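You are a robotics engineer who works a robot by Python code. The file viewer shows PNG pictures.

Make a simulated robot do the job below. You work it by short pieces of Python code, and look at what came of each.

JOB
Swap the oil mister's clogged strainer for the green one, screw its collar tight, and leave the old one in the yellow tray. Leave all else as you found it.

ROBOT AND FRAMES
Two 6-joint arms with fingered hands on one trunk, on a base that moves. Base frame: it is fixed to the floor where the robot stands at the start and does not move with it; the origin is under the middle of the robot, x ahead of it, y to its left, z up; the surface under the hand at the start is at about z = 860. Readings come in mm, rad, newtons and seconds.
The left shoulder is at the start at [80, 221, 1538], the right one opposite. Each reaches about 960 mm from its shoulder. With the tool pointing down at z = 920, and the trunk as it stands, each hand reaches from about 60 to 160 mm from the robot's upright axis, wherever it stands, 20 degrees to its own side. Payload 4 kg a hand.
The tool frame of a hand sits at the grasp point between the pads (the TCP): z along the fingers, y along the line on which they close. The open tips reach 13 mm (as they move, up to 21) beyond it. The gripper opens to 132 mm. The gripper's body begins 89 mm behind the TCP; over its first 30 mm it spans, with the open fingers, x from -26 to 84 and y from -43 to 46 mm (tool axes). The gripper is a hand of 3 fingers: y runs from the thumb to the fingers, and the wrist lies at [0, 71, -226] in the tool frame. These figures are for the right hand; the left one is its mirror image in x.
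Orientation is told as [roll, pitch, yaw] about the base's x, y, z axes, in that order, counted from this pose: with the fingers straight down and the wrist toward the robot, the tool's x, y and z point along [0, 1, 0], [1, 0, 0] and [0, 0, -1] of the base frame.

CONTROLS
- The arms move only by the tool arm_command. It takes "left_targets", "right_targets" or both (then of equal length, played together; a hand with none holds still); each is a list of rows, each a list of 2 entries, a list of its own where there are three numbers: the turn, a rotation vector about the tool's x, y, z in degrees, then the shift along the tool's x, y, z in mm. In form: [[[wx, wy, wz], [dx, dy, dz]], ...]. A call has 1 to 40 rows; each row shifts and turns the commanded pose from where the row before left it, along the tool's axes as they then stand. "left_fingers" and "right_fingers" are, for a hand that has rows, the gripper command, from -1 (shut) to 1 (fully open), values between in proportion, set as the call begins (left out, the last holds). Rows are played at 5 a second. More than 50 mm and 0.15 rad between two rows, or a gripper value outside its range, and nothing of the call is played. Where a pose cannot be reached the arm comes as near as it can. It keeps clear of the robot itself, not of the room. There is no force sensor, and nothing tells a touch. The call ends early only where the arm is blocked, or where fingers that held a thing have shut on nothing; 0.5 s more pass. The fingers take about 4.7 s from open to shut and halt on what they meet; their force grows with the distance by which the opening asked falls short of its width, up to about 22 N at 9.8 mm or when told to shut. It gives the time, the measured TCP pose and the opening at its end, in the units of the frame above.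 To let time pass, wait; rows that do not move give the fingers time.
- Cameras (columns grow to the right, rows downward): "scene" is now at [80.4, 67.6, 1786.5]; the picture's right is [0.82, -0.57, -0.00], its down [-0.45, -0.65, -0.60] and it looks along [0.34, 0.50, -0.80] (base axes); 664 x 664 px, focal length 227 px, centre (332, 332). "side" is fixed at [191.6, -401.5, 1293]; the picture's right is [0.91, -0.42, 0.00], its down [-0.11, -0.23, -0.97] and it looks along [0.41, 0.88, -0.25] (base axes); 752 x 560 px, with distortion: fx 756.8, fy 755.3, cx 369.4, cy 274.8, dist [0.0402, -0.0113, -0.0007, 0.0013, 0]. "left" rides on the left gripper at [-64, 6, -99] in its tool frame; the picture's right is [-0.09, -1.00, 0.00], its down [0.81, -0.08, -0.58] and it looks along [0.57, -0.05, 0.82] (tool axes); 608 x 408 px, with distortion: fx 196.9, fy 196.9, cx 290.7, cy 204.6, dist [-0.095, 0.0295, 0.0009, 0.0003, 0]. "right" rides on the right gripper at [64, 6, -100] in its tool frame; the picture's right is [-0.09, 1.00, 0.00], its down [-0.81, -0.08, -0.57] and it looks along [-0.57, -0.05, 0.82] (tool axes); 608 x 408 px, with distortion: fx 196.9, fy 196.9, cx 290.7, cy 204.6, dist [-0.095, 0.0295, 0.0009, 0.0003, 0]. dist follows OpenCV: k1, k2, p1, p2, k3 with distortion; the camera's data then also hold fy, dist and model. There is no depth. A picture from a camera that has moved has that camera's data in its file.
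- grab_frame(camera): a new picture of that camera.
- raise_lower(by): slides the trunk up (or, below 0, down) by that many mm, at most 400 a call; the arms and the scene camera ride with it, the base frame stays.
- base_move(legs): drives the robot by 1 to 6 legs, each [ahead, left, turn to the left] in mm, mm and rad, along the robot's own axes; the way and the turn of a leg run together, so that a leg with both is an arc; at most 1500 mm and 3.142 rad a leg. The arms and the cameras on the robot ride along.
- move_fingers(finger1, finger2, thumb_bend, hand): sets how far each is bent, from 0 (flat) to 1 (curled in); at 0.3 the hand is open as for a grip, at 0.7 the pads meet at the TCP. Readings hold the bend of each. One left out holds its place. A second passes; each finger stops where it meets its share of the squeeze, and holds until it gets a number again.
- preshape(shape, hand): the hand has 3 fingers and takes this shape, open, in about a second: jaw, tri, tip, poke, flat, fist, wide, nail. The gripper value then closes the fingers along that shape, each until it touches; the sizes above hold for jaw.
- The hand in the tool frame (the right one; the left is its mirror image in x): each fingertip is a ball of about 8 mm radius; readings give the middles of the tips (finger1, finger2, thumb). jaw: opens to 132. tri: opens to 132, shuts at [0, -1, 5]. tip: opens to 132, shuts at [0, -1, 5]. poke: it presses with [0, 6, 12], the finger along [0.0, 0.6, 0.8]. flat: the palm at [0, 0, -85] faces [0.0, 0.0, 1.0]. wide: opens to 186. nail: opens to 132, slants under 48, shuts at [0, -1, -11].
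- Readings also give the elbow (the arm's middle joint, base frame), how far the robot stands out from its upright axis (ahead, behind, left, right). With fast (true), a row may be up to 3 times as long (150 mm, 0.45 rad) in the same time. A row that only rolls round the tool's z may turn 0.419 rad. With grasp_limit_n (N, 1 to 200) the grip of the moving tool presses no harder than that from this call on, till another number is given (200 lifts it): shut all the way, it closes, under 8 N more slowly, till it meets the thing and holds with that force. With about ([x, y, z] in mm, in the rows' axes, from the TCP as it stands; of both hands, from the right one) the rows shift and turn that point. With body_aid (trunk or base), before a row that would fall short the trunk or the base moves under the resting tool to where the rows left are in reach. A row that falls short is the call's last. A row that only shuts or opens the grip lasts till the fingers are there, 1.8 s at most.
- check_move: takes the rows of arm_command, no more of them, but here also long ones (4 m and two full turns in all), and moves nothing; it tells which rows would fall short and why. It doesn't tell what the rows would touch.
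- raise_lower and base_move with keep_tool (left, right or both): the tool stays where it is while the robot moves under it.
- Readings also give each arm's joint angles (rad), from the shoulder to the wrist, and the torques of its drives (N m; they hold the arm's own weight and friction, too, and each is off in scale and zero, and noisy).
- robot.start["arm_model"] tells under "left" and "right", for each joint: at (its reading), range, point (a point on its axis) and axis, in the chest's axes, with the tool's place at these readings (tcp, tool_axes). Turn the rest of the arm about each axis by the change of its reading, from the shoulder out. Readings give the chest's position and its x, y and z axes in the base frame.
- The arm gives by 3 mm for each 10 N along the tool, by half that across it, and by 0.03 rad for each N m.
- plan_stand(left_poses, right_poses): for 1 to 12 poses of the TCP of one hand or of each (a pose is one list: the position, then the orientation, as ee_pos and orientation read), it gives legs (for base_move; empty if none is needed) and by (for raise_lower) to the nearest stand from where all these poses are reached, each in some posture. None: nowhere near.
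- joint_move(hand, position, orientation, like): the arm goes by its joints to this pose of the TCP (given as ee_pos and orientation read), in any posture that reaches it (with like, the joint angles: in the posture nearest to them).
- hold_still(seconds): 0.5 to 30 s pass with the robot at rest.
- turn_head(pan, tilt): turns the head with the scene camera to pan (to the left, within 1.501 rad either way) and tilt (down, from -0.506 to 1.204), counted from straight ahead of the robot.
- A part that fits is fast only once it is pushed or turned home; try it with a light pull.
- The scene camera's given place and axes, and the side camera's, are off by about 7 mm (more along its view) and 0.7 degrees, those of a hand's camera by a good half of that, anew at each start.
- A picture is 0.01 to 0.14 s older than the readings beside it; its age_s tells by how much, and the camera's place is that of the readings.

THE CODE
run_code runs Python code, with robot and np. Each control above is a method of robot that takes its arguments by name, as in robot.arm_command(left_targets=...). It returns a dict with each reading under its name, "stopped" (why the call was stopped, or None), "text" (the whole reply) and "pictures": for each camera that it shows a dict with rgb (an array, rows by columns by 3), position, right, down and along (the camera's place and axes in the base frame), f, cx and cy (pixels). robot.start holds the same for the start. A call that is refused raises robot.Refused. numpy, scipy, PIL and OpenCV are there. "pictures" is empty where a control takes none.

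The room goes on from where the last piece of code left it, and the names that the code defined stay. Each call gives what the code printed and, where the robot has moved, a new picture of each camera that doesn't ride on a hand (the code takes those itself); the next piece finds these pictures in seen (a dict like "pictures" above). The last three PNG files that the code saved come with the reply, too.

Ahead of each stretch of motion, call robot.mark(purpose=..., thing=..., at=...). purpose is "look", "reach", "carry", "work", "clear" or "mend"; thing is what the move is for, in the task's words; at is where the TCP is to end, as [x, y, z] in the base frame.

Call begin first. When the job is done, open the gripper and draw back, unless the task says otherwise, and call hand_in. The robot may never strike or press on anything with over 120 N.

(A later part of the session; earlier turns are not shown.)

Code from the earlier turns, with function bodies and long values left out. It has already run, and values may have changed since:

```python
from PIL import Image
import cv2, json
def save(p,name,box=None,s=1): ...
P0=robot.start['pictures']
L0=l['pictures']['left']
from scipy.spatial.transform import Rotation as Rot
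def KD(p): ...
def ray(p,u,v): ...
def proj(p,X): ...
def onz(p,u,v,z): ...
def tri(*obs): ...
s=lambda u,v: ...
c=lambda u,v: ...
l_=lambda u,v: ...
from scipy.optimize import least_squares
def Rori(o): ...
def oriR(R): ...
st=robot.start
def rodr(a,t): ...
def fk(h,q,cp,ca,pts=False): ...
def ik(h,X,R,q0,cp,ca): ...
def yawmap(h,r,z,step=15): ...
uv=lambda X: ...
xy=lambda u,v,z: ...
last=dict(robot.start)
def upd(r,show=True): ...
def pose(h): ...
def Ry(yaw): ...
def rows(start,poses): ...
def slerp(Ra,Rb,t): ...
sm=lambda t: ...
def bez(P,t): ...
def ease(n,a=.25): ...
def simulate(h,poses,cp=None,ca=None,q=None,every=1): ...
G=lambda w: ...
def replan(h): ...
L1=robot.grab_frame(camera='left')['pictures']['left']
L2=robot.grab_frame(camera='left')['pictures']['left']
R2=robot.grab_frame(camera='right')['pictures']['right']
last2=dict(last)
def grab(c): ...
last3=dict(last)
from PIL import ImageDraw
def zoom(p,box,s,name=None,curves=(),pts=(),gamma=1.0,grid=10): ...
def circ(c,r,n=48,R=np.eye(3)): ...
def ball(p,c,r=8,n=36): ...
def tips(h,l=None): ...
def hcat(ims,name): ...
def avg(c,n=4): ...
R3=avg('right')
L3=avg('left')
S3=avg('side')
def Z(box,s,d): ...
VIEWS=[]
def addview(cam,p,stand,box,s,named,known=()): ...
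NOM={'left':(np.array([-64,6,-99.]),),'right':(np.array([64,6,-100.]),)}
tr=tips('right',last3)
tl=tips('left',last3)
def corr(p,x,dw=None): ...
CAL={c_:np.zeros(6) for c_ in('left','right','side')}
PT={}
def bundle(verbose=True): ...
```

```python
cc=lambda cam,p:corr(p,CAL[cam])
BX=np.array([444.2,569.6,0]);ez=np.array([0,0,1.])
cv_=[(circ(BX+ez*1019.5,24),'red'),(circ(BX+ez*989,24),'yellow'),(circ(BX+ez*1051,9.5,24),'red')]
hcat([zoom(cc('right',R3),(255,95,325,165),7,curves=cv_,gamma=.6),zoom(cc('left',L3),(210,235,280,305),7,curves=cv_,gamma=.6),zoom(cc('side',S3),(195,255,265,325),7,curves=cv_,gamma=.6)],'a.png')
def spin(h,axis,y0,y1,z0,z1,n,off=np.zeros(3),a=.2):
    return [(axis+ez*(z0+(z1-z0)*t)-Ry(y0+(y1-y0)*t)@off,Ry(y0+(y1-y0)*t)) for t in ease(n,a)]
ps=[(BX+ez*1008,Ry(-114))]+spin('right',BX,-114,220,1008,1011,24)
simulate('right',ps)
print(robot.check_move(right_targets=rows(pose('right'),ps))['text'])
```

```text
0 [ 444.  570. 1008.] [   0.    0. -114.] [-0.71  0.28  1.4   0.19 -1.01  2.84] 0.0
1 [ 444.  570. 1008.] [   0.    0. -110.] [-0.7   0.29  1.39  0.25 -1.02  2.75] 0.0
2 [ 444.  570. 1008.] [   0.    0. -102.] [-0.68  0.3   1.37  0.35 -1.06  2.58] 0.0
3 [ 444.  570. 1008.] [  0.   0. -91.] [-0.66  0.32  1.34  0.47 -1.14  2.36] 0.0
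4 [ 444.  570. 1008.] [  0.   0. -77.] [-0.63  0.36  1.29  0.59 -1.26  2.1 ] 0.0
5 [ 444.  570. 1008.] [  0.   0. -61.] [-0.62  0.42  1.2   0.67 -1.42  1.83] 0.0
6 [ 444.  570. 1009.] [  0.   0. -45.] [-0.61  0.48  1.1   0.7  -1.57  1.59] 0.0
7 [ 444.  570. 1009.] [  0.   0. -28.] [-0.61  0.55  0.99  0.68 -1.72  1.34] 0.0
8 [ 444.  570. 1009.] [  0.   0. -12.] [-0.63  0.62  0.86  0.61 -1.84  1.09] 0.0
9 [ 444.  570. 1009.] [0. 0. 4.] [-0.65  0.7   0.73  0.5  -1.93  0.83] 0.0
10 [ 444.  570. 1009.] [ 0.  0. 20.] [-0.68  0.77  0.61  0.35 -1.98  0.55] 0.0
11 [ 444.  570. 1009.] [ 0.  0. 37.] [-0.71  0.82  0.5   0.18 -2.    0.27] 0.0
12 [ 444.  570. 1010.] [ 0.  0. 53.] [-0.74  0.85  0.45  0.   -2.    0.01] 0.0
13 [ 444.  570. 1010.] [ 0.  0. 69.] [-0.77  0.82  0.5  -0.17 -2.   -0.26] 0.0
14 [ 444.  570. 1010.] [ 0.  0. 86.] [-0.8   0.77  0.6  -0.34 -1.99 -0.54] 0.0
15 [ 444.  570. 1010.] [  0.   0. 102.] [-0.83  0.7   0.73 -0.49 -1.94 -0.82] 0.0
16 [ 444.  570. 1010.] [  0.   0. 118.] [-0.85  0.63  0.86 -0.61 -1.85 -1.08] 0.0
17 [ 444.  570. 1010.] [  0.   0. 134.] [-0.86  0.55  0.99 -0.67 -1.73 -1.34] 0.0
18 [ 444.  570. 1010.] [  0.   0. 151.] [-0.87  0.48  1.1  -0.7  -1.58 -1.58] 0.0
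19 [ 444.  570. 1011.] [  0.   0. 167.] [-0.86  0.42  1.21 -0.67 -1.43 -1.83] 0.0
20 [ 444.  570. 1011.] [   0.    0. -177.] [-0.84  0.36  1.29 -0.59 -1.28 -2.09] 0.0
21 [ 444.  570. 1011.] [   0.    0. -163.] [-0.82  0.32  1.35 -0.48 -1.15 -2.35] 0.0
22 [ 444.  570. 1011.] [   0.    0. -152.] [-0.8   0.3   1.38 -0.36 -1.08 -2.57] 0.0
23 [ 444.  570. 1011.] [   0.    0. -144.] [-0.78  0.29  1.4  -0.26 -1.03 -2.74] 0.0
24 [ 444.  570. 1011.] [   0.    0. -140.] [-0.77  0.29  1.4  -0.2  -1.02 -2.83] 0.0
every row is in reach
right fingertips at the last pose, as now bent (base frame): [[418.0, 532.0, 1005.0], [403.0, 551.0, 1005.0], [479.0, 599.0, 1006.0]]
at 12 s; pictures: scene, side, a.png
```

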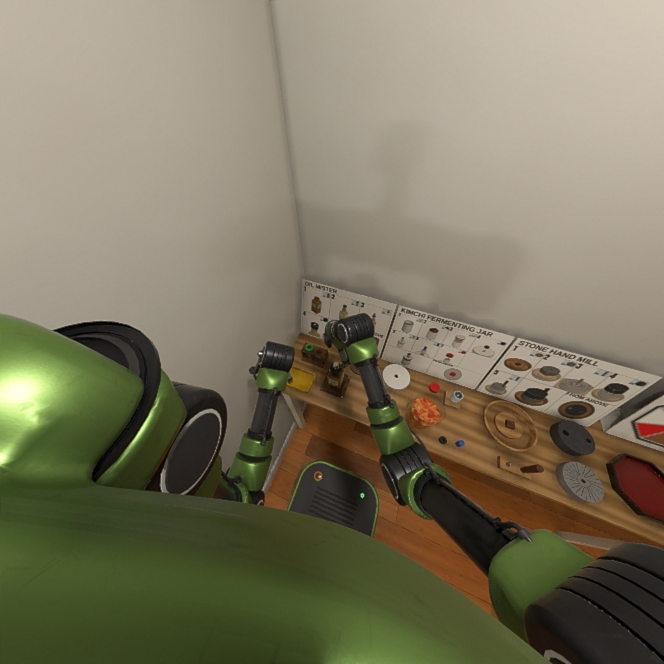

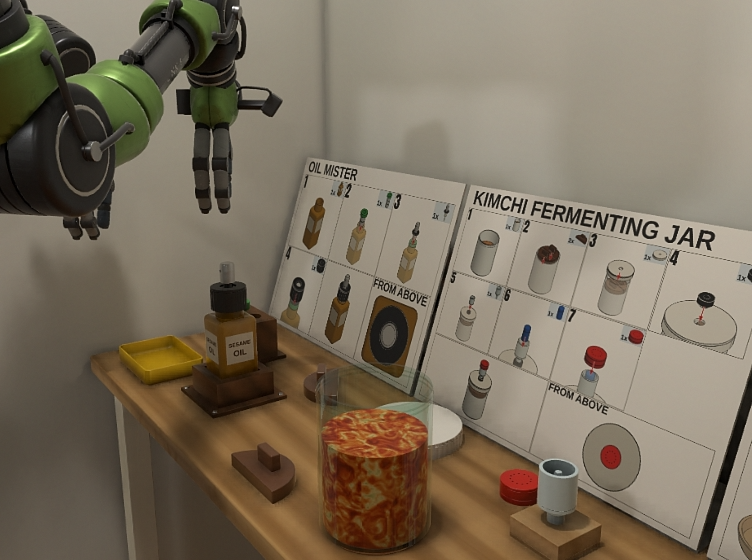

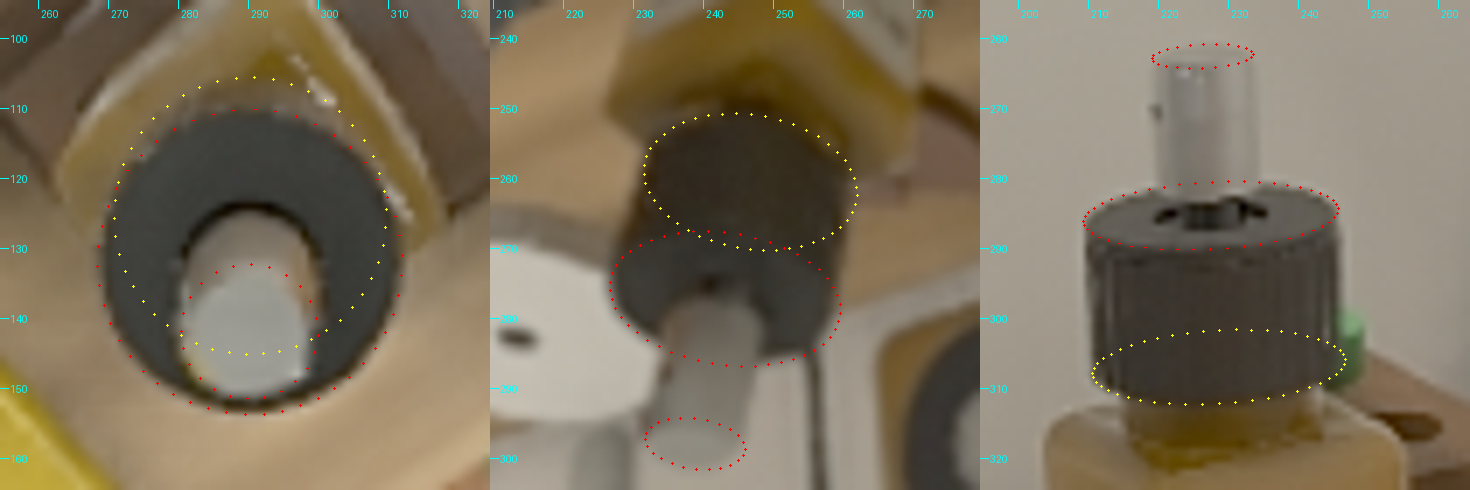

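```python
def line(start,X,R,n,via=None,a=.3):
    Xa,Ra=start
    P=[Xa]+([] if via is None else list(via))+[X]
    return [(bez(P,t),slerp(Ra,R,t)) for t in ease(n,a)]
CAMT={'left':[], 'right':[]}
def logcam(h,p,l):
    R=Rori(l[h+'_orientation']);B=Rot.from_matrix(np.stack([p['right'],p['down'],p['along']],1)).as_matrix()
    CAMT[h].append((R.T@(p['position']-l[h+'_ee_pos']),R.T@B))
for h,p,l in(('left',L0,st),('right',P0['right'],st),('left',L2,last2),('right',R2,last2),('left',L3,last3),('right',R3,last3)):logcam(h,p,l)
def cpose(h,p):
    t=np.mean([a for a,b in CAMT[h]],0);M=Rot.from_matrix([b for a,b in CAMT[h]]).mean().as_matrix()
    R=Rot.from_matrix(np.stack([p['right'],p['down'],p['along']],1)).as_matrix()@M.T
    return p['position']-R@t,R
print({h:[a.round(1).tolist() for a,b in v] for h,v in CAMT.items()})
robot.mark(purpose='reach',thing="oil mister's collar",at=[444,570,1008])
OFFC=np.array([0,.6,0])
goal=BX+ez*1008-Ry(-114)@OFFC
s0=cpose('right',R3);print(s0[0],pose('right')[0],goal)
r=upd(robot.arm_command(right_targets=rows(s0,line(s0,goal,Ry(-114),8,via=[goal+ez*70]))))
R4=avg('right');L4=avg('left');S4=avg('side');last4=dict(last);logcam('right',R4,last);logcam('left',L4,last)
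print(cpose('right',R4)[0],np.degrees(oriR(cpose('right',R4)[1])))
cv_=[(circ(BX+ez*1019.5,23.3),'red'),(circ(BX+ez*989,23.3),'yellow'),(circ(BX+ez*1051,9.3,24),'red')]
zoom(cc('right',R4),(190,120,410,300),5,'r.png',curves=cv_+[(ball(cc('right',R4),t),'cyan') for t in tips('right')],gamma=.6)
hcat([zoom(cc('left',L4),(200,225,290,315),7,curves=cv_,gamma=.6),zoom(cc('side',S4),(185,245,275,335),7,curves=cv_,gamma=.6)],'a.png')
```

```text
{'left': [[-62.7, 4.3, -100.9], [-65.2, 6.3, -99.7], [-63.9, 7.4, -99.0]], 'right': [[63.6, 5.1, -98.5], [63.7, 6.4, -99.2], [64.9, 5.7, -99.3]]}
[ 439.416  563.866 1142.153] [ 438.6  564.3 1141.9] [ 444.444  570.148 1008.   ]
stopped None t 13.7
left [294.8, 706.7, 1091.6] [  -0.1    0.2 -116.7] w 50.6 tips [[-12.1, 33.6, 5.1], [12.2, 32.8, 5.2], [0.1, -33.3, 4.0]] 
   q [0.147, -0.323, 0.0, 2.307, -0.468, -1.452, -2.449] tau [0.56, 4.37, -0.49, 9.24, -0.31, 0.27, -0.13]
right [443.1, 569.6, 1006.5] [   0.1    0.1 -113.8] w 71.9 tips [[11.6, 44.0, 5.0], [-12.4, 43.9, 4.9], [0.6, -45.2, 4.3]] 
   q [-0.712, 0.271, 0.0, 1.417, 0.187, -1.009, 2.848] tau [-0.62, 12.87, 1.59, 5.66, 0.37, 0.41, -0.11]
base [-5.3, 325.1, 0.194] chest [-4.0, 328.4, 1582.5]
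[ 443.988  569.085 1006.678] [   0.064    0.107 -113.838]
at 14 s; pictures: scene, side, r.png, a.png
```

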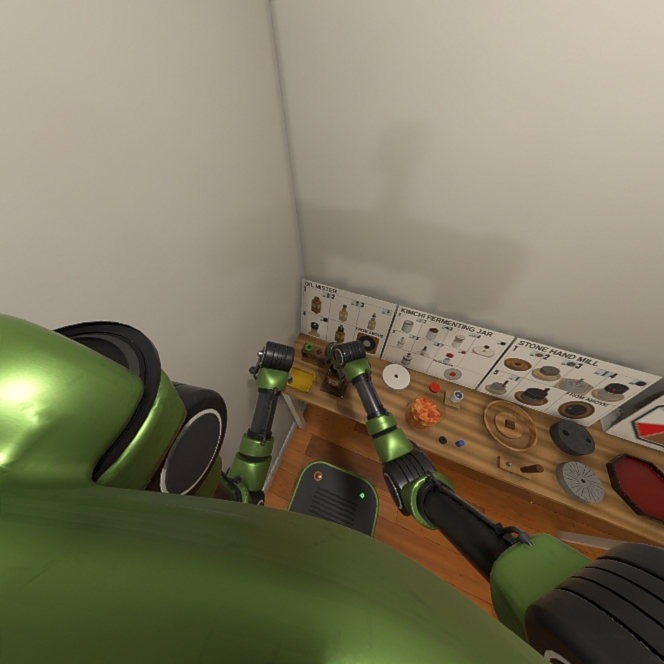

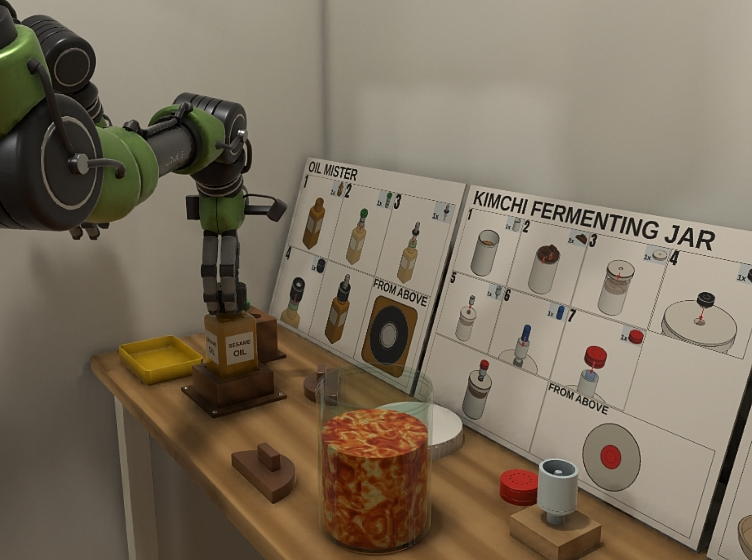

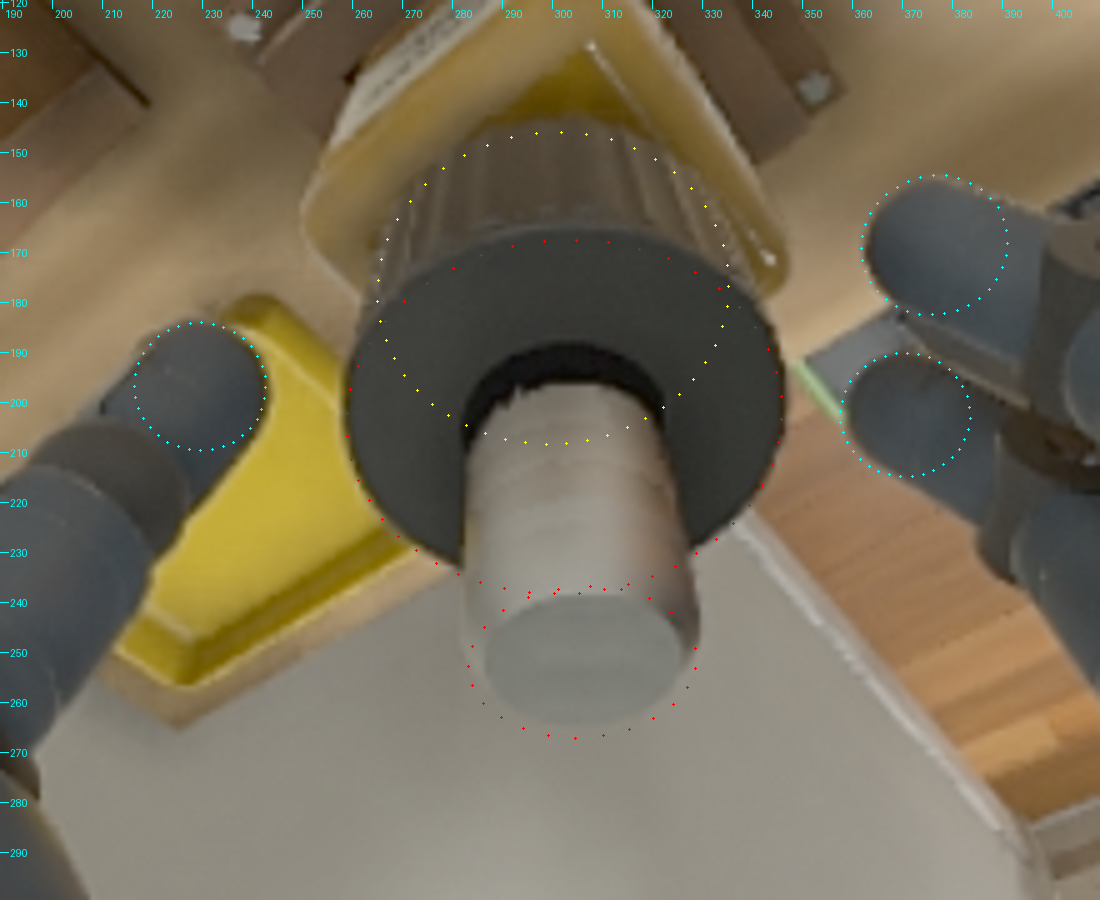

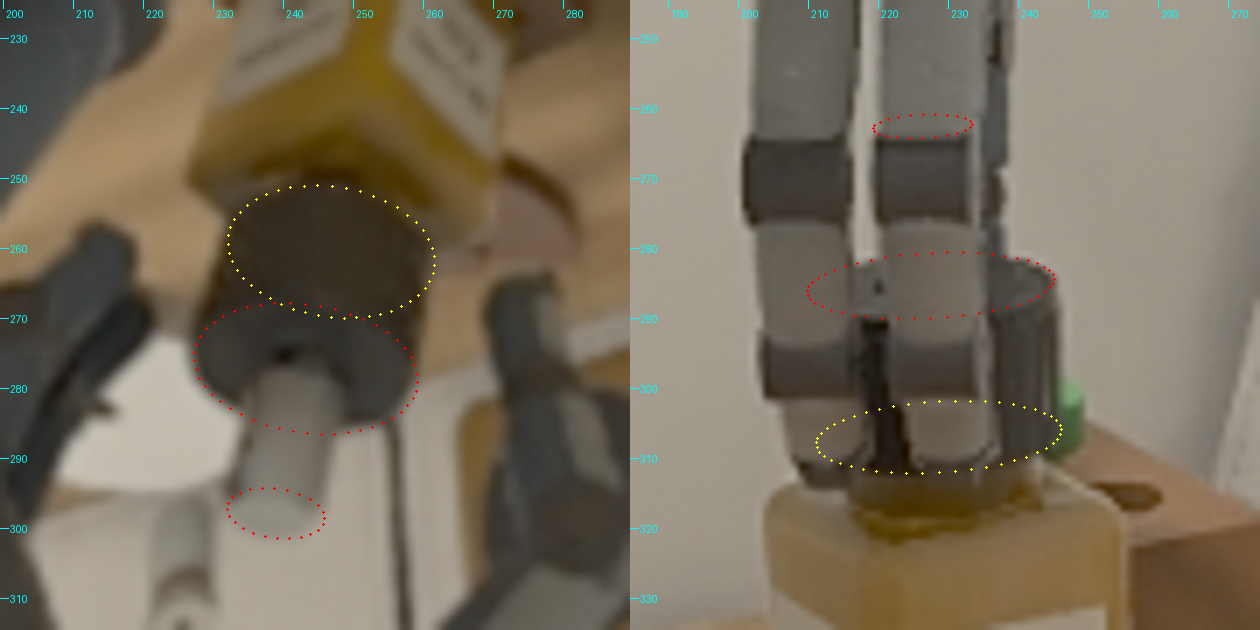

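```python
from scipy.ndimage import map_coordinates,gaussian_filter
def toolcam(h,p):
    t=np.mean([a for a,b in CAMT[h]],0)*.5+NOM[h][0]*.5;M=Rot.from_matrix([b for a,b in CAMT[h]]).mean().as_matrix()
    q=dict(p);q.update(position=t,right=M[:,0],down=M[:,1],along=M[:,2]);return corr(q,CAL[h])
pc=proj(cc('right',R4),BX+ez*1019.5)[0]+[0.1,-2.5];pn=proj(cc('right',R4),BX+ez*1051)[0]+[0.2,-1.8]
T=toolcam('right',R4);print(onz(T,*pc,-12.8),onz(T,*pn,-44.3))
robot.mark(purpose='work',thing="oil mister's collar",at=[444,570,1011])
r=upd(robot.arm_command(right_targets=[[[0,0,0],[0.7,-0.3,-1.0]]]+[[[0,0,0],[0,0,0]]],right_fingers=-1))
R5=avg('right');L5=avg('left');S5=avg('side');logcam('right',R5,last);logcam('left',L5,last)
T=toolcam('right',R5)
zoom(T,(190,120,410,300),5,'r.png',curves=[(circ([0,0,-12],23.3),'red')]+[(ball(T,np.array(t)),'cyan') for t in last['right_fingertips']],gamma=.6)
print(last['right_bend'])
```

```text
[  1.076  -0.337 -12.8  ] [  0.346  -0.411 -44.3  ]
stopped None t 14.8
left [294.8, 706.7, 1091.6] [  -0.1    0.2 -116.7] w 50.6 tips [[-12.1, 33.6, 5.1], [12.2, 32.8, 5.2], [0.1, -33.3, 4.0]] 
   q [0.147, -0.323, 0.0, 2.307, -0.468, -1.452, -2.449] tau [0.23, 4.43, -0.34, 9.61, -0.33, 0.25, -0.15]
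right [444.6, 567.8, 1008.3] [   0.1    0.2 -113.8] w 48.4 tips [[12.1, 32.5, 5.0], [-11.9, 32.1, 5.2], [0.1, -32.4, 4.6]] 
   q [-0.71, 0.274, 0.0, 1.417, 0.188, -1.011, 2.847] tau [-0.5, 13.66, 1.36, 6.14, 0.27, 0.34, 0.04]
base [-5.3, 325.1, 0.194] chest [-4.1, 328.5, 1582.5]
[0.55, 0.55, 0.56]
at 15 s; pictures: scene, side, r.png
```

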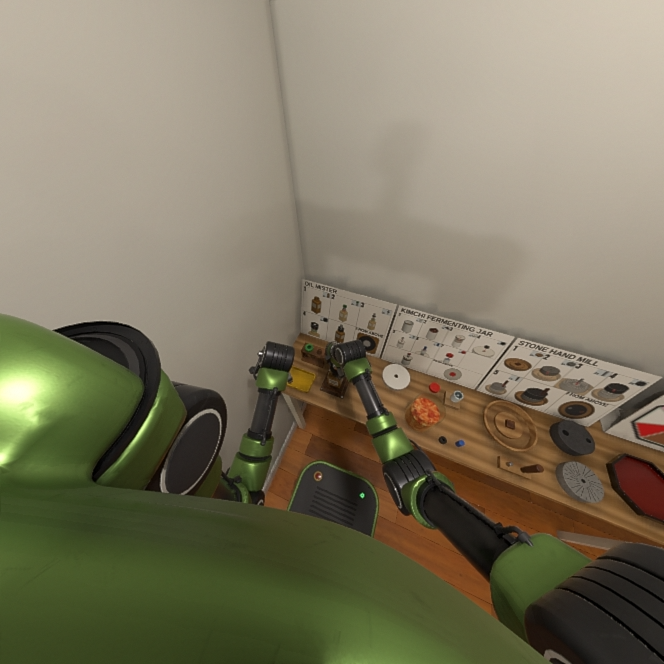

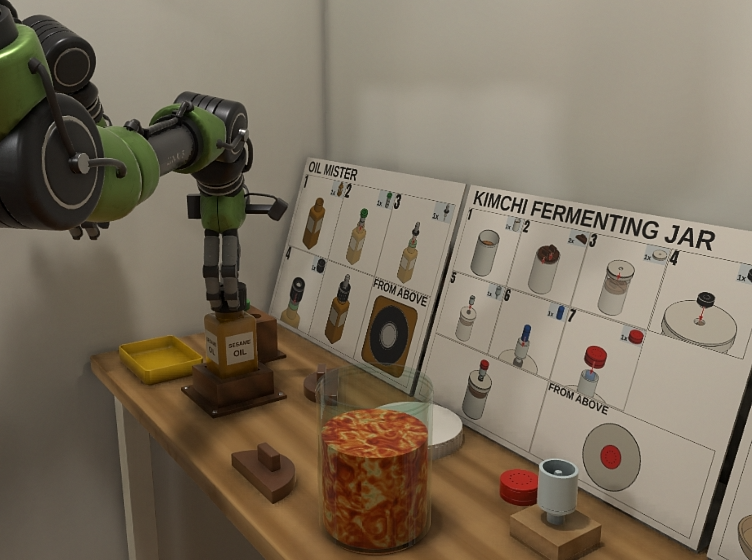

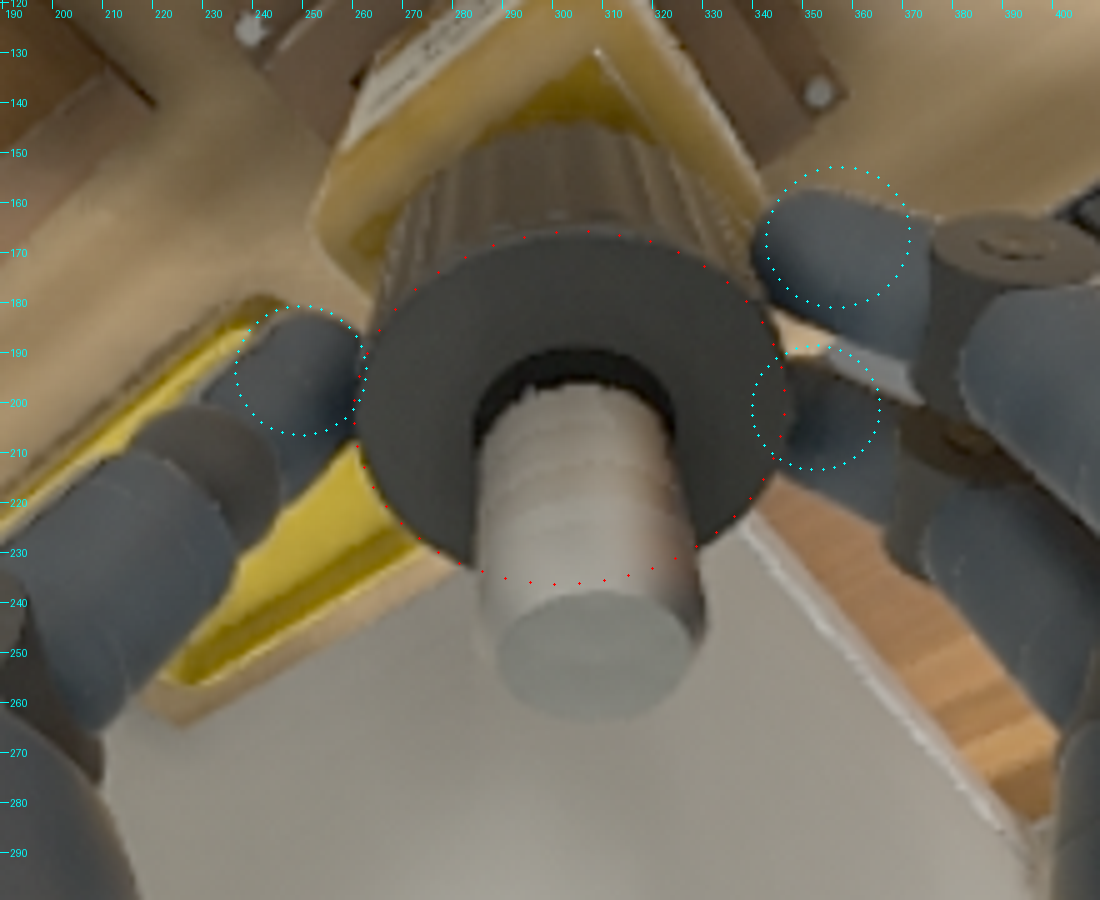

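```python
def look(n=3):
    d=dict(R=avg('right',n),L=avg('left',n),S=avg('side',n),st=dict(last))
    logcam('right',d['R'],last);logcam('left',d['L'],last);H.append(d);return d
H=[]
def trio(d,name='a.png',bs=(175,245,295,405),bl=(195,190,315,320),br=(225,110,385,290)):
    hcat([zoom(d['R'],br,4,gamma=.6,grid=20),zoom(d['L'],bl,4,gamma=.55,grid=20),zoom(d['S'],bs,4,gamma=.6,grid=20)],name)
def twist(deg,dz,n,a=.15):
    t=np.diff(np.r_[0,ease(n,a)]);return [[[0,0,-deg*k],[0,0,-dz*k]] for k in t]
def shift(a,b,box):
    A=cv2.cvtColor(np.float32(a['rgb']),cv2.COLOR_RGB2GRAY);B=cv2.cvtColor(np.float32(b['rgb']),cv2.COLOR_RGB2GRAY)
    t=A[box[1]:box[3],box[0]:box[2]];m=12
    res=cv2.matchTemplate(B[box[1]-m:box[3]+m,box[0]-m:box[2]+m],t,cv2.TM_CCOEFF_NORMED);iy,ix=np.unravel_index(res.argmax(),res.shape)
    W=np.float32([[1,0,box[0]+ix-m],[0,1,box[1]+iy-m]])
    try: cc_,W=cv2.findTransformECC(t,B,W,cv2.MOTION_TRANSLATION,(3,50,1e-5),None,1)
    except Exception: cc_=-1
    return np.round([W[0,2]-box[0],W[1,2]-box[1],cc_],2)
LAB=(222,330,256,368)
r=upd(robot.arm_command(right_targets=twist(110,1.2,16),about=[0,0.7,0]))
d=look();trio(d);print('label shift',shift(S3,S5,LAB),shift(S3,d['S'],LAB))
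```

```text
stopped None t 18.7
left [294.6, 706.9, 1091.5] [  -0.1    0.2 -116.7] w 50.6 tips [[-12.1, 33.6, 5.1], [12.2, 32.8, 5.2], [0.1, -33.3, 4.0]] 
   q [0.145, -0.325, 0.0, 2.309, -0.469, -1.45, -2.449] tau [0.08, 4.07, -0.2, 8.83, -0.39, 0.22, -0.13]
right [443.2, 569.2, 1008.0] [-0.1 -0.1 -4.1] w 40.2 tips [[12.4, 26.8, 5.2], [-11.7, 28.3, 5.3], [-0.2, -28.3, 2.0]] 
   q [-0.642, 0.635, 0.0, 0.85, 0.562, -1.904, 0.979] tau [-0.44, 18.94, 1.78, 5.84, 0.43, -0.62, 0.0]
base [-5.3, 325.1, 0.194] chest [-3.6, 329.0, 1582.5]
label shift [-0.03  0.03  1.  ] [ 0.62 -0.21  0.95]
at 19 s; pictures: scene, side, a.png
```

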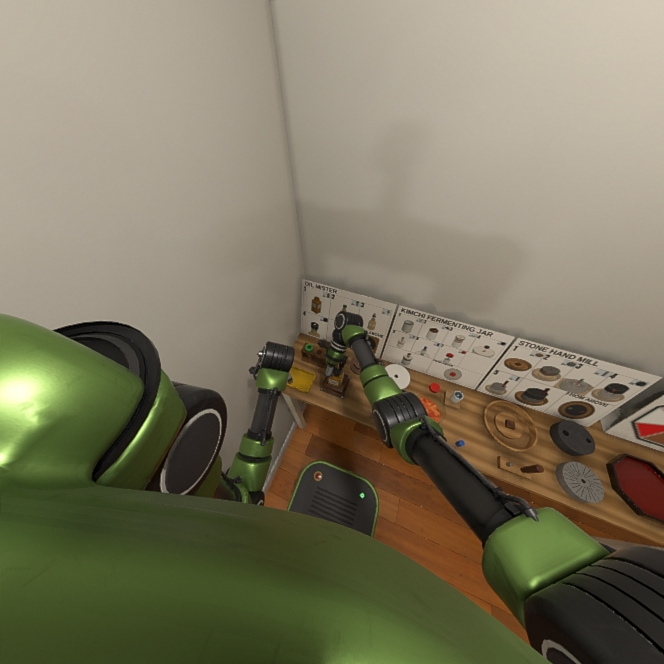

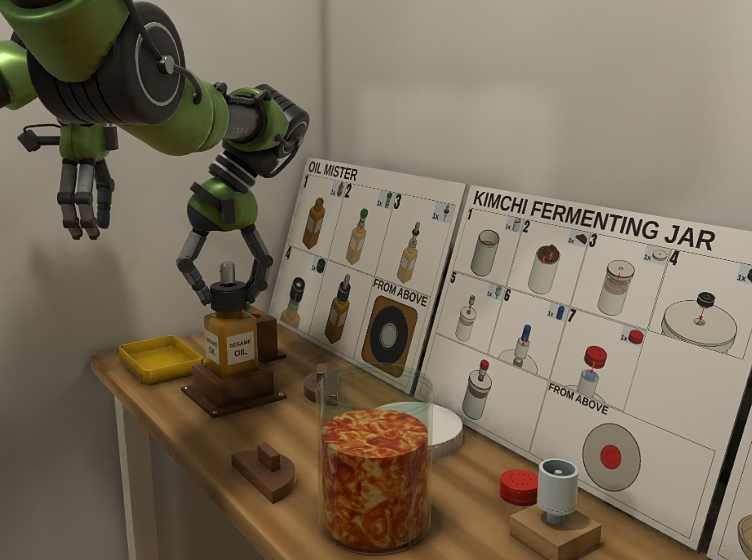

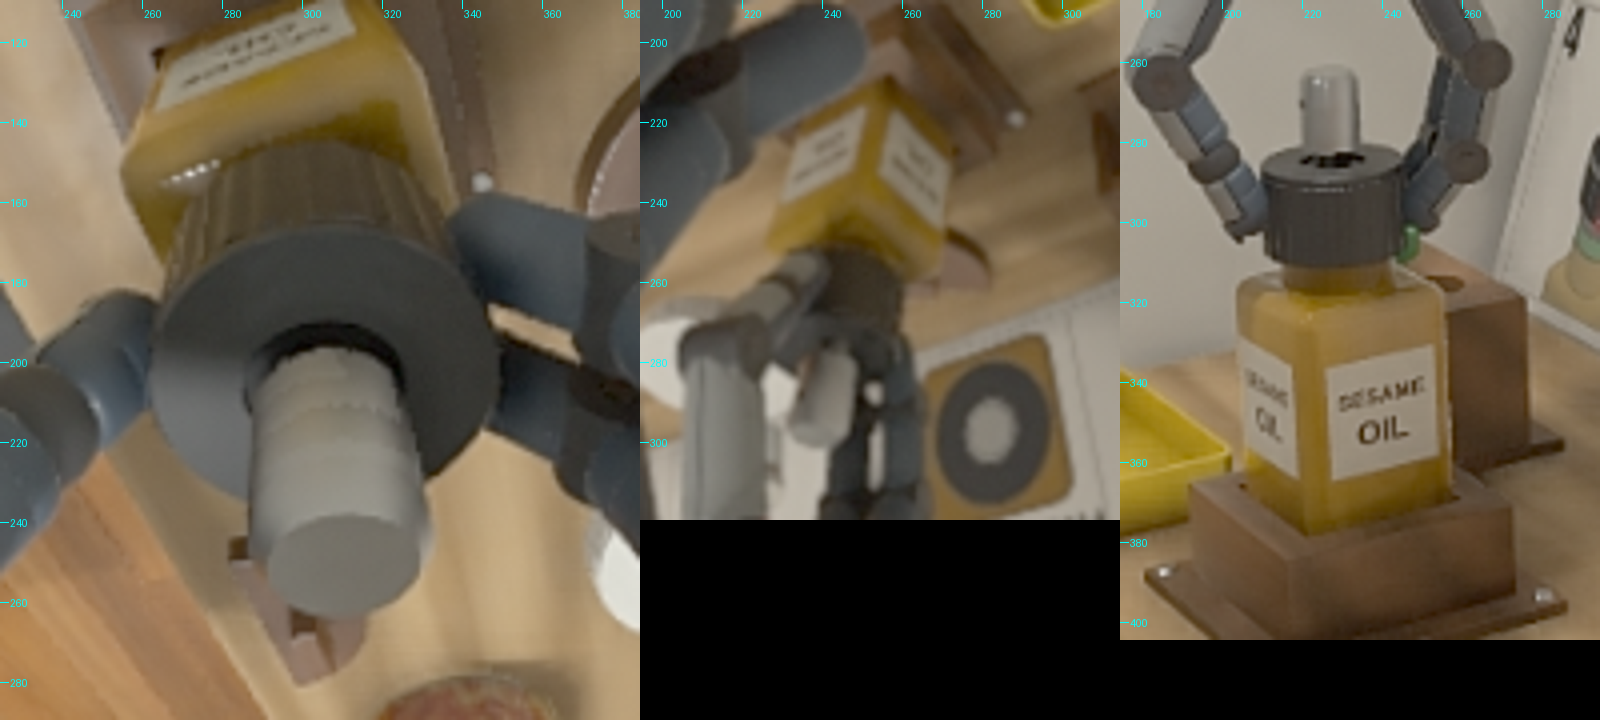

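```python
rw=twist(224,2.3,32)
ck=robot.check_move(right_targets=rw)['text'];print(ck)
if ck.startswith('every row'):
    r=upd(robot.arm_command(right_targets=rw,about=[0,1.0,0]))
    d=look();trio(d);print('label shift',shift(S3,d['S'],LAB))
```

```text
right hand would fall short: row 7 (row 7: joint 5 at its end (1 is at the shoulder); short by 2.0 mm and 0.14 rad; another posture of the arm reaches the last pose; with body_aid the robot looks for a place from which the rows are in reach)
right fingertips at the last pose, as now bent (base frame): [[430.0, 544.0, 1008.0], [414.0, 561.0, 1008.0], [465.0, 588.0, 1010.0]]
at 19 s; pictures: scene, side
```

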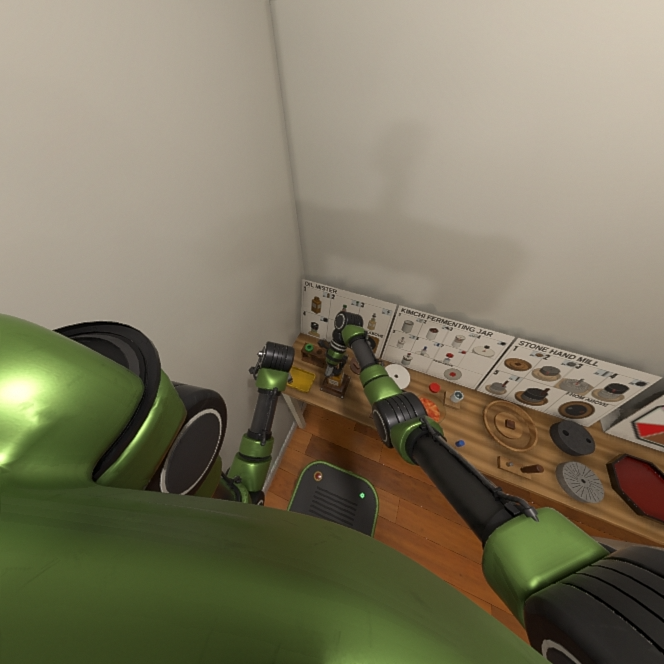

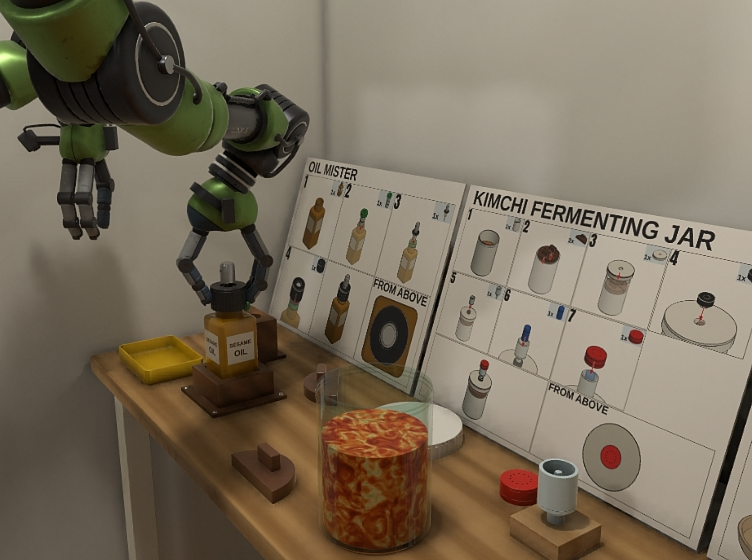

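```python
AZ=53.3;LAX=np.array([-np.sin(np.radians(AZ)),np.cos(np.radians(AZ)),0])
def Rlean(y,lean): 
    w=np.clip(1-(abs(y-AZ)/57)**3,0,1)
    return Rot.from_rotvec(LAX*np.radians(lean*w)).as_matrix()@Ry(y)
def stroke(y0,y1,dz,n,lean,off=np.array([0,1.0,0]),a=.15):
    P=lambda t:(lambda R:(ez*dz*t-R@off,R))(Rlean(y0+(y1-y0)*t,lean))
    return rows(P(0),[P(t) for t in ease(n,a)])
for lean in (-1,0,.4,.8,1.2,1.6,2,2.5):
    print(lean,robot.check_move(right_targets=stroke(-4,220,2.3,32,lean))['text'].split('\n')[0][:150])
Xf,Rf=fk('right',last['right_joint angles'],np.array(last['chest position']),last['chest axes']);print(Xf,np.degrees(oriR(Rf)))
def play(start,rw):
    X,R=start;out=[]
    for w,dx in rw:
        X=X+R@np.array(dx);R=R@Rot.from_rotvec(np.radians(w)).as_matrix();out.append((X,R))
    return out
for lean in (0,.8,1.6):
    print(lean);simulate('right',play((Xf,Rf),stroke(-4,220,2.3,32,lean))[5:14],every=2)
```

```text
-1 right hand would fall short: row 6, 7 (row 6: joint 5 at its end (1 is at the shoulder); short by 2.0 mm and 0.14 rad; another posture of the arm reac
0 right hand would fall short: row 6 (row 6: joint 5 at its end (1 is at the shoulder); short by 2.0 mm and 0.07 rad; another posture of the arm reaches
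0.4 right hand would fall short: row 11 (row 11: joint 5 at its end (1 is at the shoulder); short by 3.0 mm and 0.14 rad; another posture of the arm reach
0.8 every row is in reach
1.2 every row is in reach
1.6 every row is in reach
2 every row is in reach
2.5 every row is in reach
[ 440.393  567.728 1010.834] [ 0.026 -0.296 -4.083]
0
0 [ 441.  567. 1011.] [-0. -0. 29.] [-0.7   0.79  0.57  0.26 -2.01  0.41] 0.016
1 [ 441.  567. 1011.] [-0. -0. 37.] [-0.71  0.82  0.5   0.18 -2.01  0.27] 0.019
2 [ 441.  567. 1011.] [-0. -0. 45.] [-0.73  0.84  0.47  0.09 -2.01  0.14] 0.019
3 [ 441.  567. 1011.] [-0. -0. 53.] [-0.74  0.84  0.46  0.   -2.01  0.01] 0.019
4 [ 441.  567. 1012.] [-0. -0. 61.] [-0.76  0.84  0.46 -0.08 -2.01 -0.12] 0.02
5 [ 441.  567. 1012.] [-0. -0. 69.] [-0.77  0.82  0.49 -0.17 -2.01 -0.25] 0.02
6 [ 441.  567. 1012.] [-0. -0. 77.] [-0.79  0.8   0.55 -0.25 -2.01 -0.39] 0.018
7 [ 441.  567. 1012.] [-0. -0. 84.] [-0.8   0.75  0.64 -0.34 -2.01 -0.52] 0.011
8 [ 441.  567. 1012.] [-0.  0. 92.] [-0.81  0.71  0.72 -0.42 -2.   -0.66] 0.0
0.8
0 [ 441.  567. 1011.] [-0.  0. 29.] [-0.7   0.8   0.54  0.26 -2.01  0.41] 0.01
1 [ 441.  567. 1011.] [-0.  1. 37.] [-0.71  0.83  0.48  0.18 -2.01  0.27] 0.012
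2 [ 441.  567. 1011.] [-0.  1. 45.] [-0.73  0.85  0.45  0.09 -2.01  0.14] 0.011
3 [ 441.  567. 1011.] [-0.  1. 53.] [-0.74  0.85  0.44  0.   -2.01  0.01] 0.011
4 [ 441.  567. 1012.] [-0.  1. 61.] [-0.76  0.85  0.44 -0.08 -2.01 -0.12] 0.012
5 [ 441.  567. 1012.] [-0.  1. 69.] [-0.77  0.84  0.47 -0.17 -2.01 -0.25] 0.012
6 [ 441.  567. 1012.] [ 0.  1. 77.] [-0.79  0.81  0.53 -0.25 -2.01 -0.39] 0.012
7 [ 441.  567. 1012.] [ 0.  1. 84.] [-0.8   0.76  0.61 -0.34 -2.01 -0.52] 0.007
8 [ 441.  567. 1012.] [ 0.  0. 92.] [-0.81  0.72  0.7  -0.41 -2.   -0.66] 0.0
1.6
0 [ 441.  567. 1011.] [-1.  1. 29.] [-0.7   0.81  0.52  0.26 -2.01  0.41] 0.004
1 [ 441.  567. 1011.] [-1.  1. 37.] [-0.71  0.84  0.46  0.18 -2.01  0.27] 0.004
2 [ 441.  567. 1011.] [-0.  1. 45.] [-0.73  0.86  0.43  0.09 -2.01  0.14] 0.003
3 [ 441.  567. 1011.] [-0.  1. 53.] [-0.74  0.86  0.42  0.   -2.01  0.01] 0.003
4 [ 441.  567. 1012.] [-0.  1. 61.] [-0.76  0.86  0.43 -0.08 -2.01 -0.12] 0.003
5 [ 441.  567. 1012.] [ 0.  1. 69.] [-0.77  0.85  0.45 -0.17 -2.01 -0.25] 0.005
6 [ 441.  567. 1012.] [ 0.  1. 77.] [-0.79  0.82  0.51 -0.25 -2.01 -0.39] 0.005
7 [ 441.  567. 1012.] [ 0.  1. 84.] [-0.8   0.78  0.59 -0.34 -2.01 -0.52] 0.002
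8 [ 441.  567. 1012.] [ 0.  1. 92.] [-0.81  0.73  0.67 -0.41 -1.99 -0.66] 0.0
at 19 s; pictures: scene, side
```

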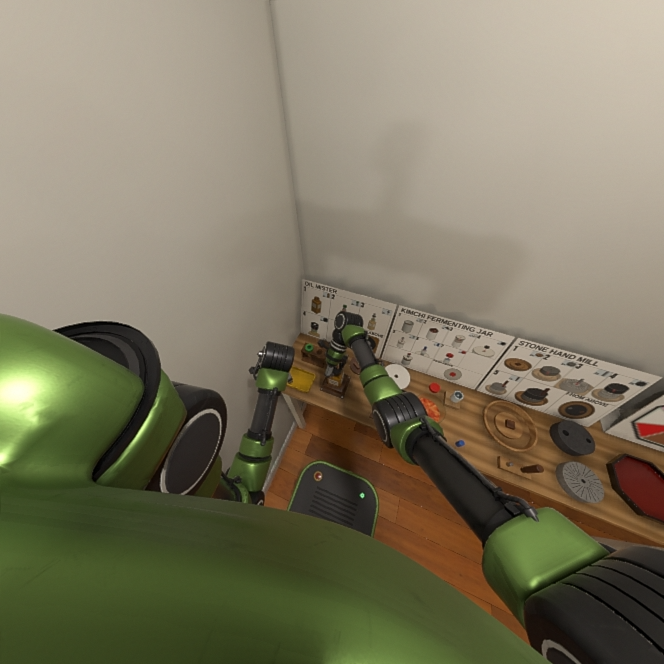

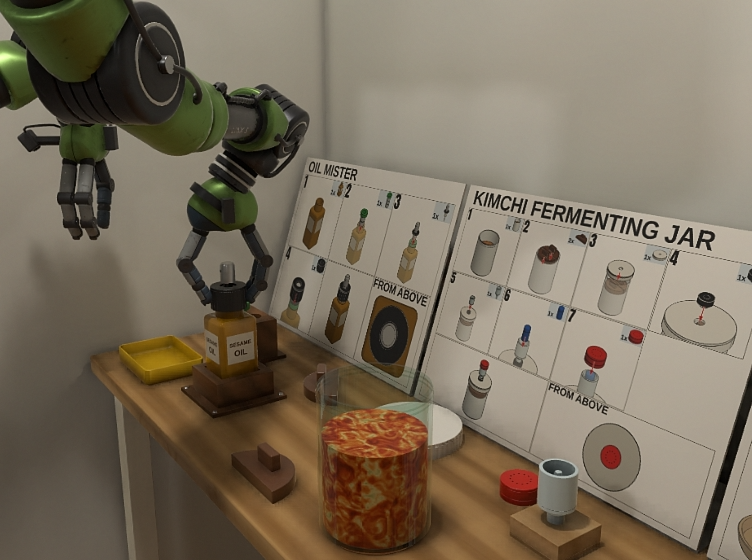

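```python
r=upd(robot.arm_command(right_targets=stroke(-4,220,2.5,32,1.6)))
d=look();trio(d);print('label shift',shift(S3,d['S'],LAB));print(r['text'][:300])
```

```text
stopped None t 25.8
left [294.9, 706.8, 1091.4] [  -0.1    0.2 -116.7] w 50.6 tips [[-12.1, 33.6, 5.1], [12.2, 32.8, 5.2], [0.1, -33.3, 4.0]] 
   q [0.147, -0.323, 0.0, 2.307, -0.468, -1.452, -2.449] tau [0.31, 4.07, -0.58, 9.85, -0.32, 0.28, -0.18]
right [444.5, 568.8, 1010.1] [   0.1    0.2 -140. ] w 40.2 tips [[12.4, 26.8, 5.2], [-11.7, 28.3, 5.3], [-0.2, -28.3, 2.0]] 
   q [-0.775, 0.274, 0.0, 1.424, -0.204, -1.023, -2.827] tau [0.08, 15.44, 1.35, 7.25, 0.02, 0.62, -0.14]
base [-5.3, 325.1, 0.194] chest [-3.7, 328.7, 1582.5]
label shift [ 0.5  -0.34  0.94]
time_s: 25.8
left_ee_pos: [294.9, 706.8, 1091.4]
left_orientation: [-0.001, 0.003, -2.037]
left_width: 50.6
left_shape: jaw
left_bend: [0.55, 0.55, 0.54]
left_fingertips: [[-12.1, 33.6, 5.1], [12.2, 32.8, 5.2], [0.1, -33.3, 4.0]]
left_joint angles: [0.147, -0.323, 0.0, 2.307, -0.468, -1.452, -2.449]
at 26 s; pictures: scene, side, a.png
```

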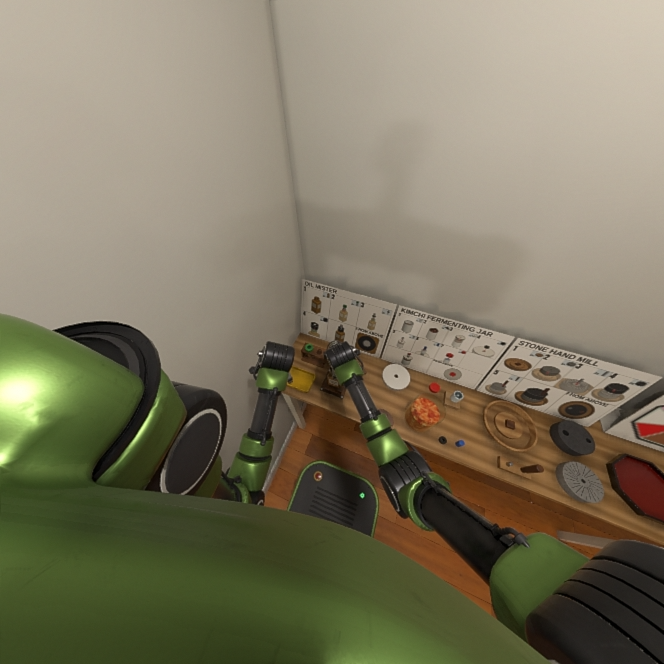

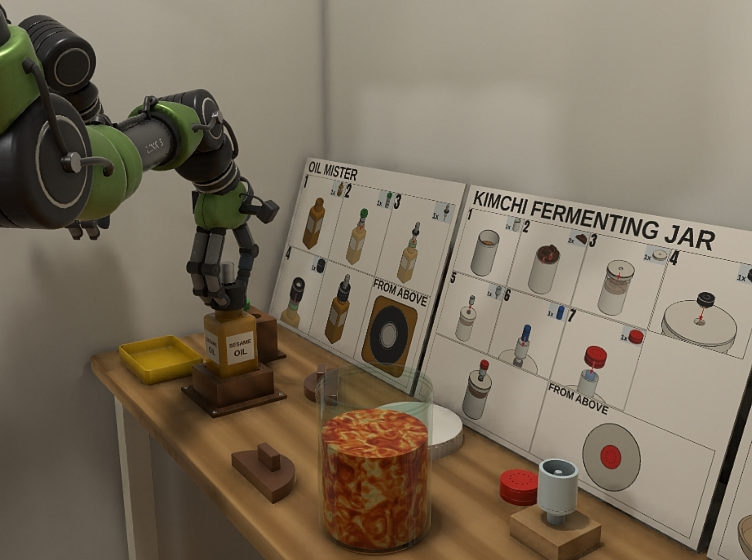

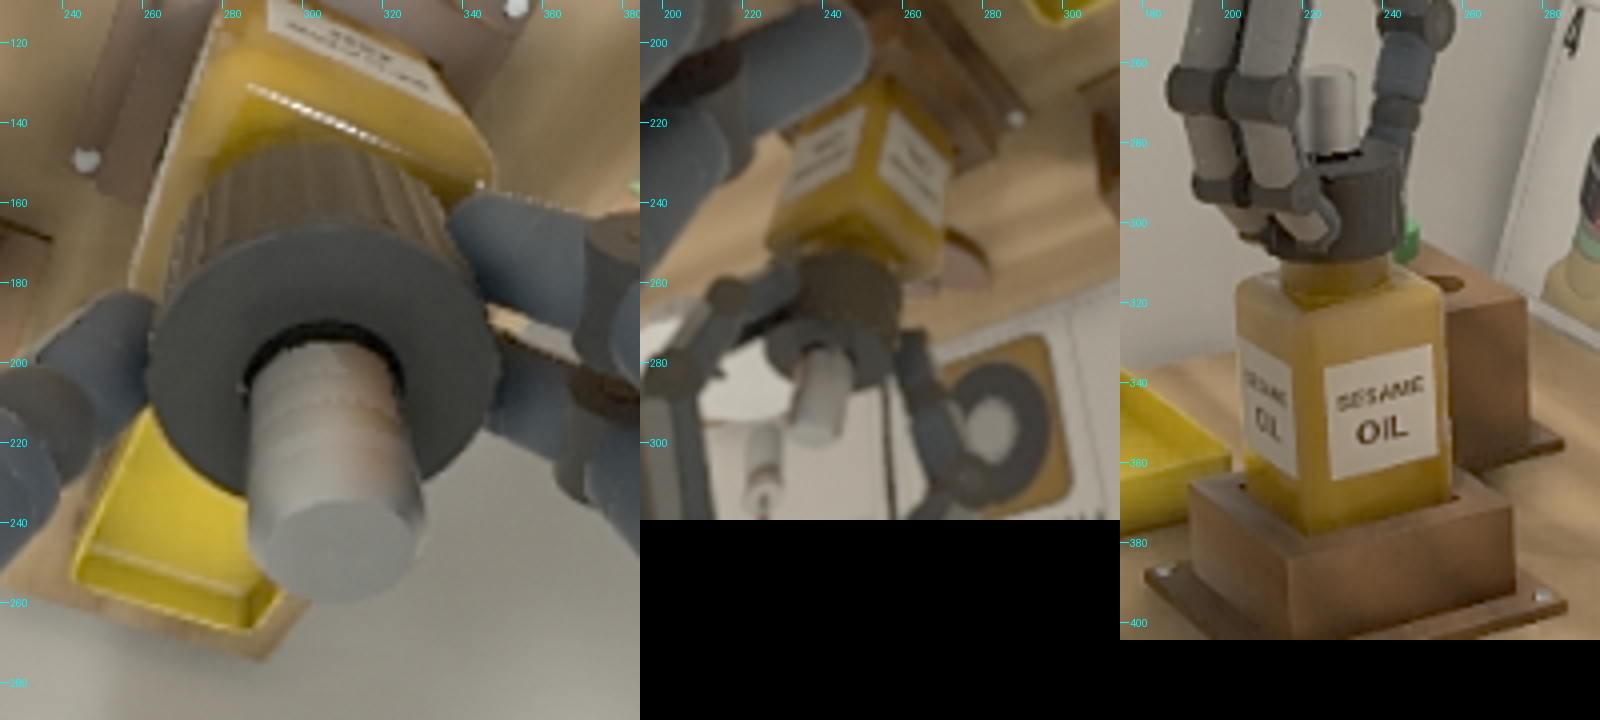

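```python
r=upd(robot.arm_command(right_targets=[[[0,0,0],[0,0,-2]]]*2))
d=look();trio(d);print('label shift',shift(S3,d['S'],LAB),'nozzle',shift(H[-2]['S'],d['S'],(223,257,237,272)))
```

```text
stopped None t 26.7
left [295.0, 706.9, 1091.5] [  -0.1    0.2 -116.7] w 50.6 tips [[-12.1, 33.6, 5.1], [12.2, 32.8, 5.2], [0.1, -33.3, 4.0]] 
   q [0.147, -0.323, 0.0, 2.309, -0.468, -1.452, -2.449] tau [0.65, 3.31, -0.49, 9.86, -0.39, 0.27, -0.11]
right [444.4, 569.6, 1014.9] [  -0.1   -0.1 -140.1] w 40.2 tips [[12.4, 26.8, 5.2], [-11.7, 28.3, 5.3], [-0.2, -28.3, 2.0]] 
   q [-0.775, 0.276, 0.0, 1.435, -0.202, -1.037, -2.829] tau [-1.11, 15.77, 1.78, 9.04, -0.11, 0.56, -0.04]
base [-5.3, 325.1, 0.194] chest [-3.6, 328.8, 1582.5]
label shift [ 0.39 -2.91  0.94] nozzle [-0.1  -2.76  0.98]
at 27 s; pictures: scene, side, a.png
```

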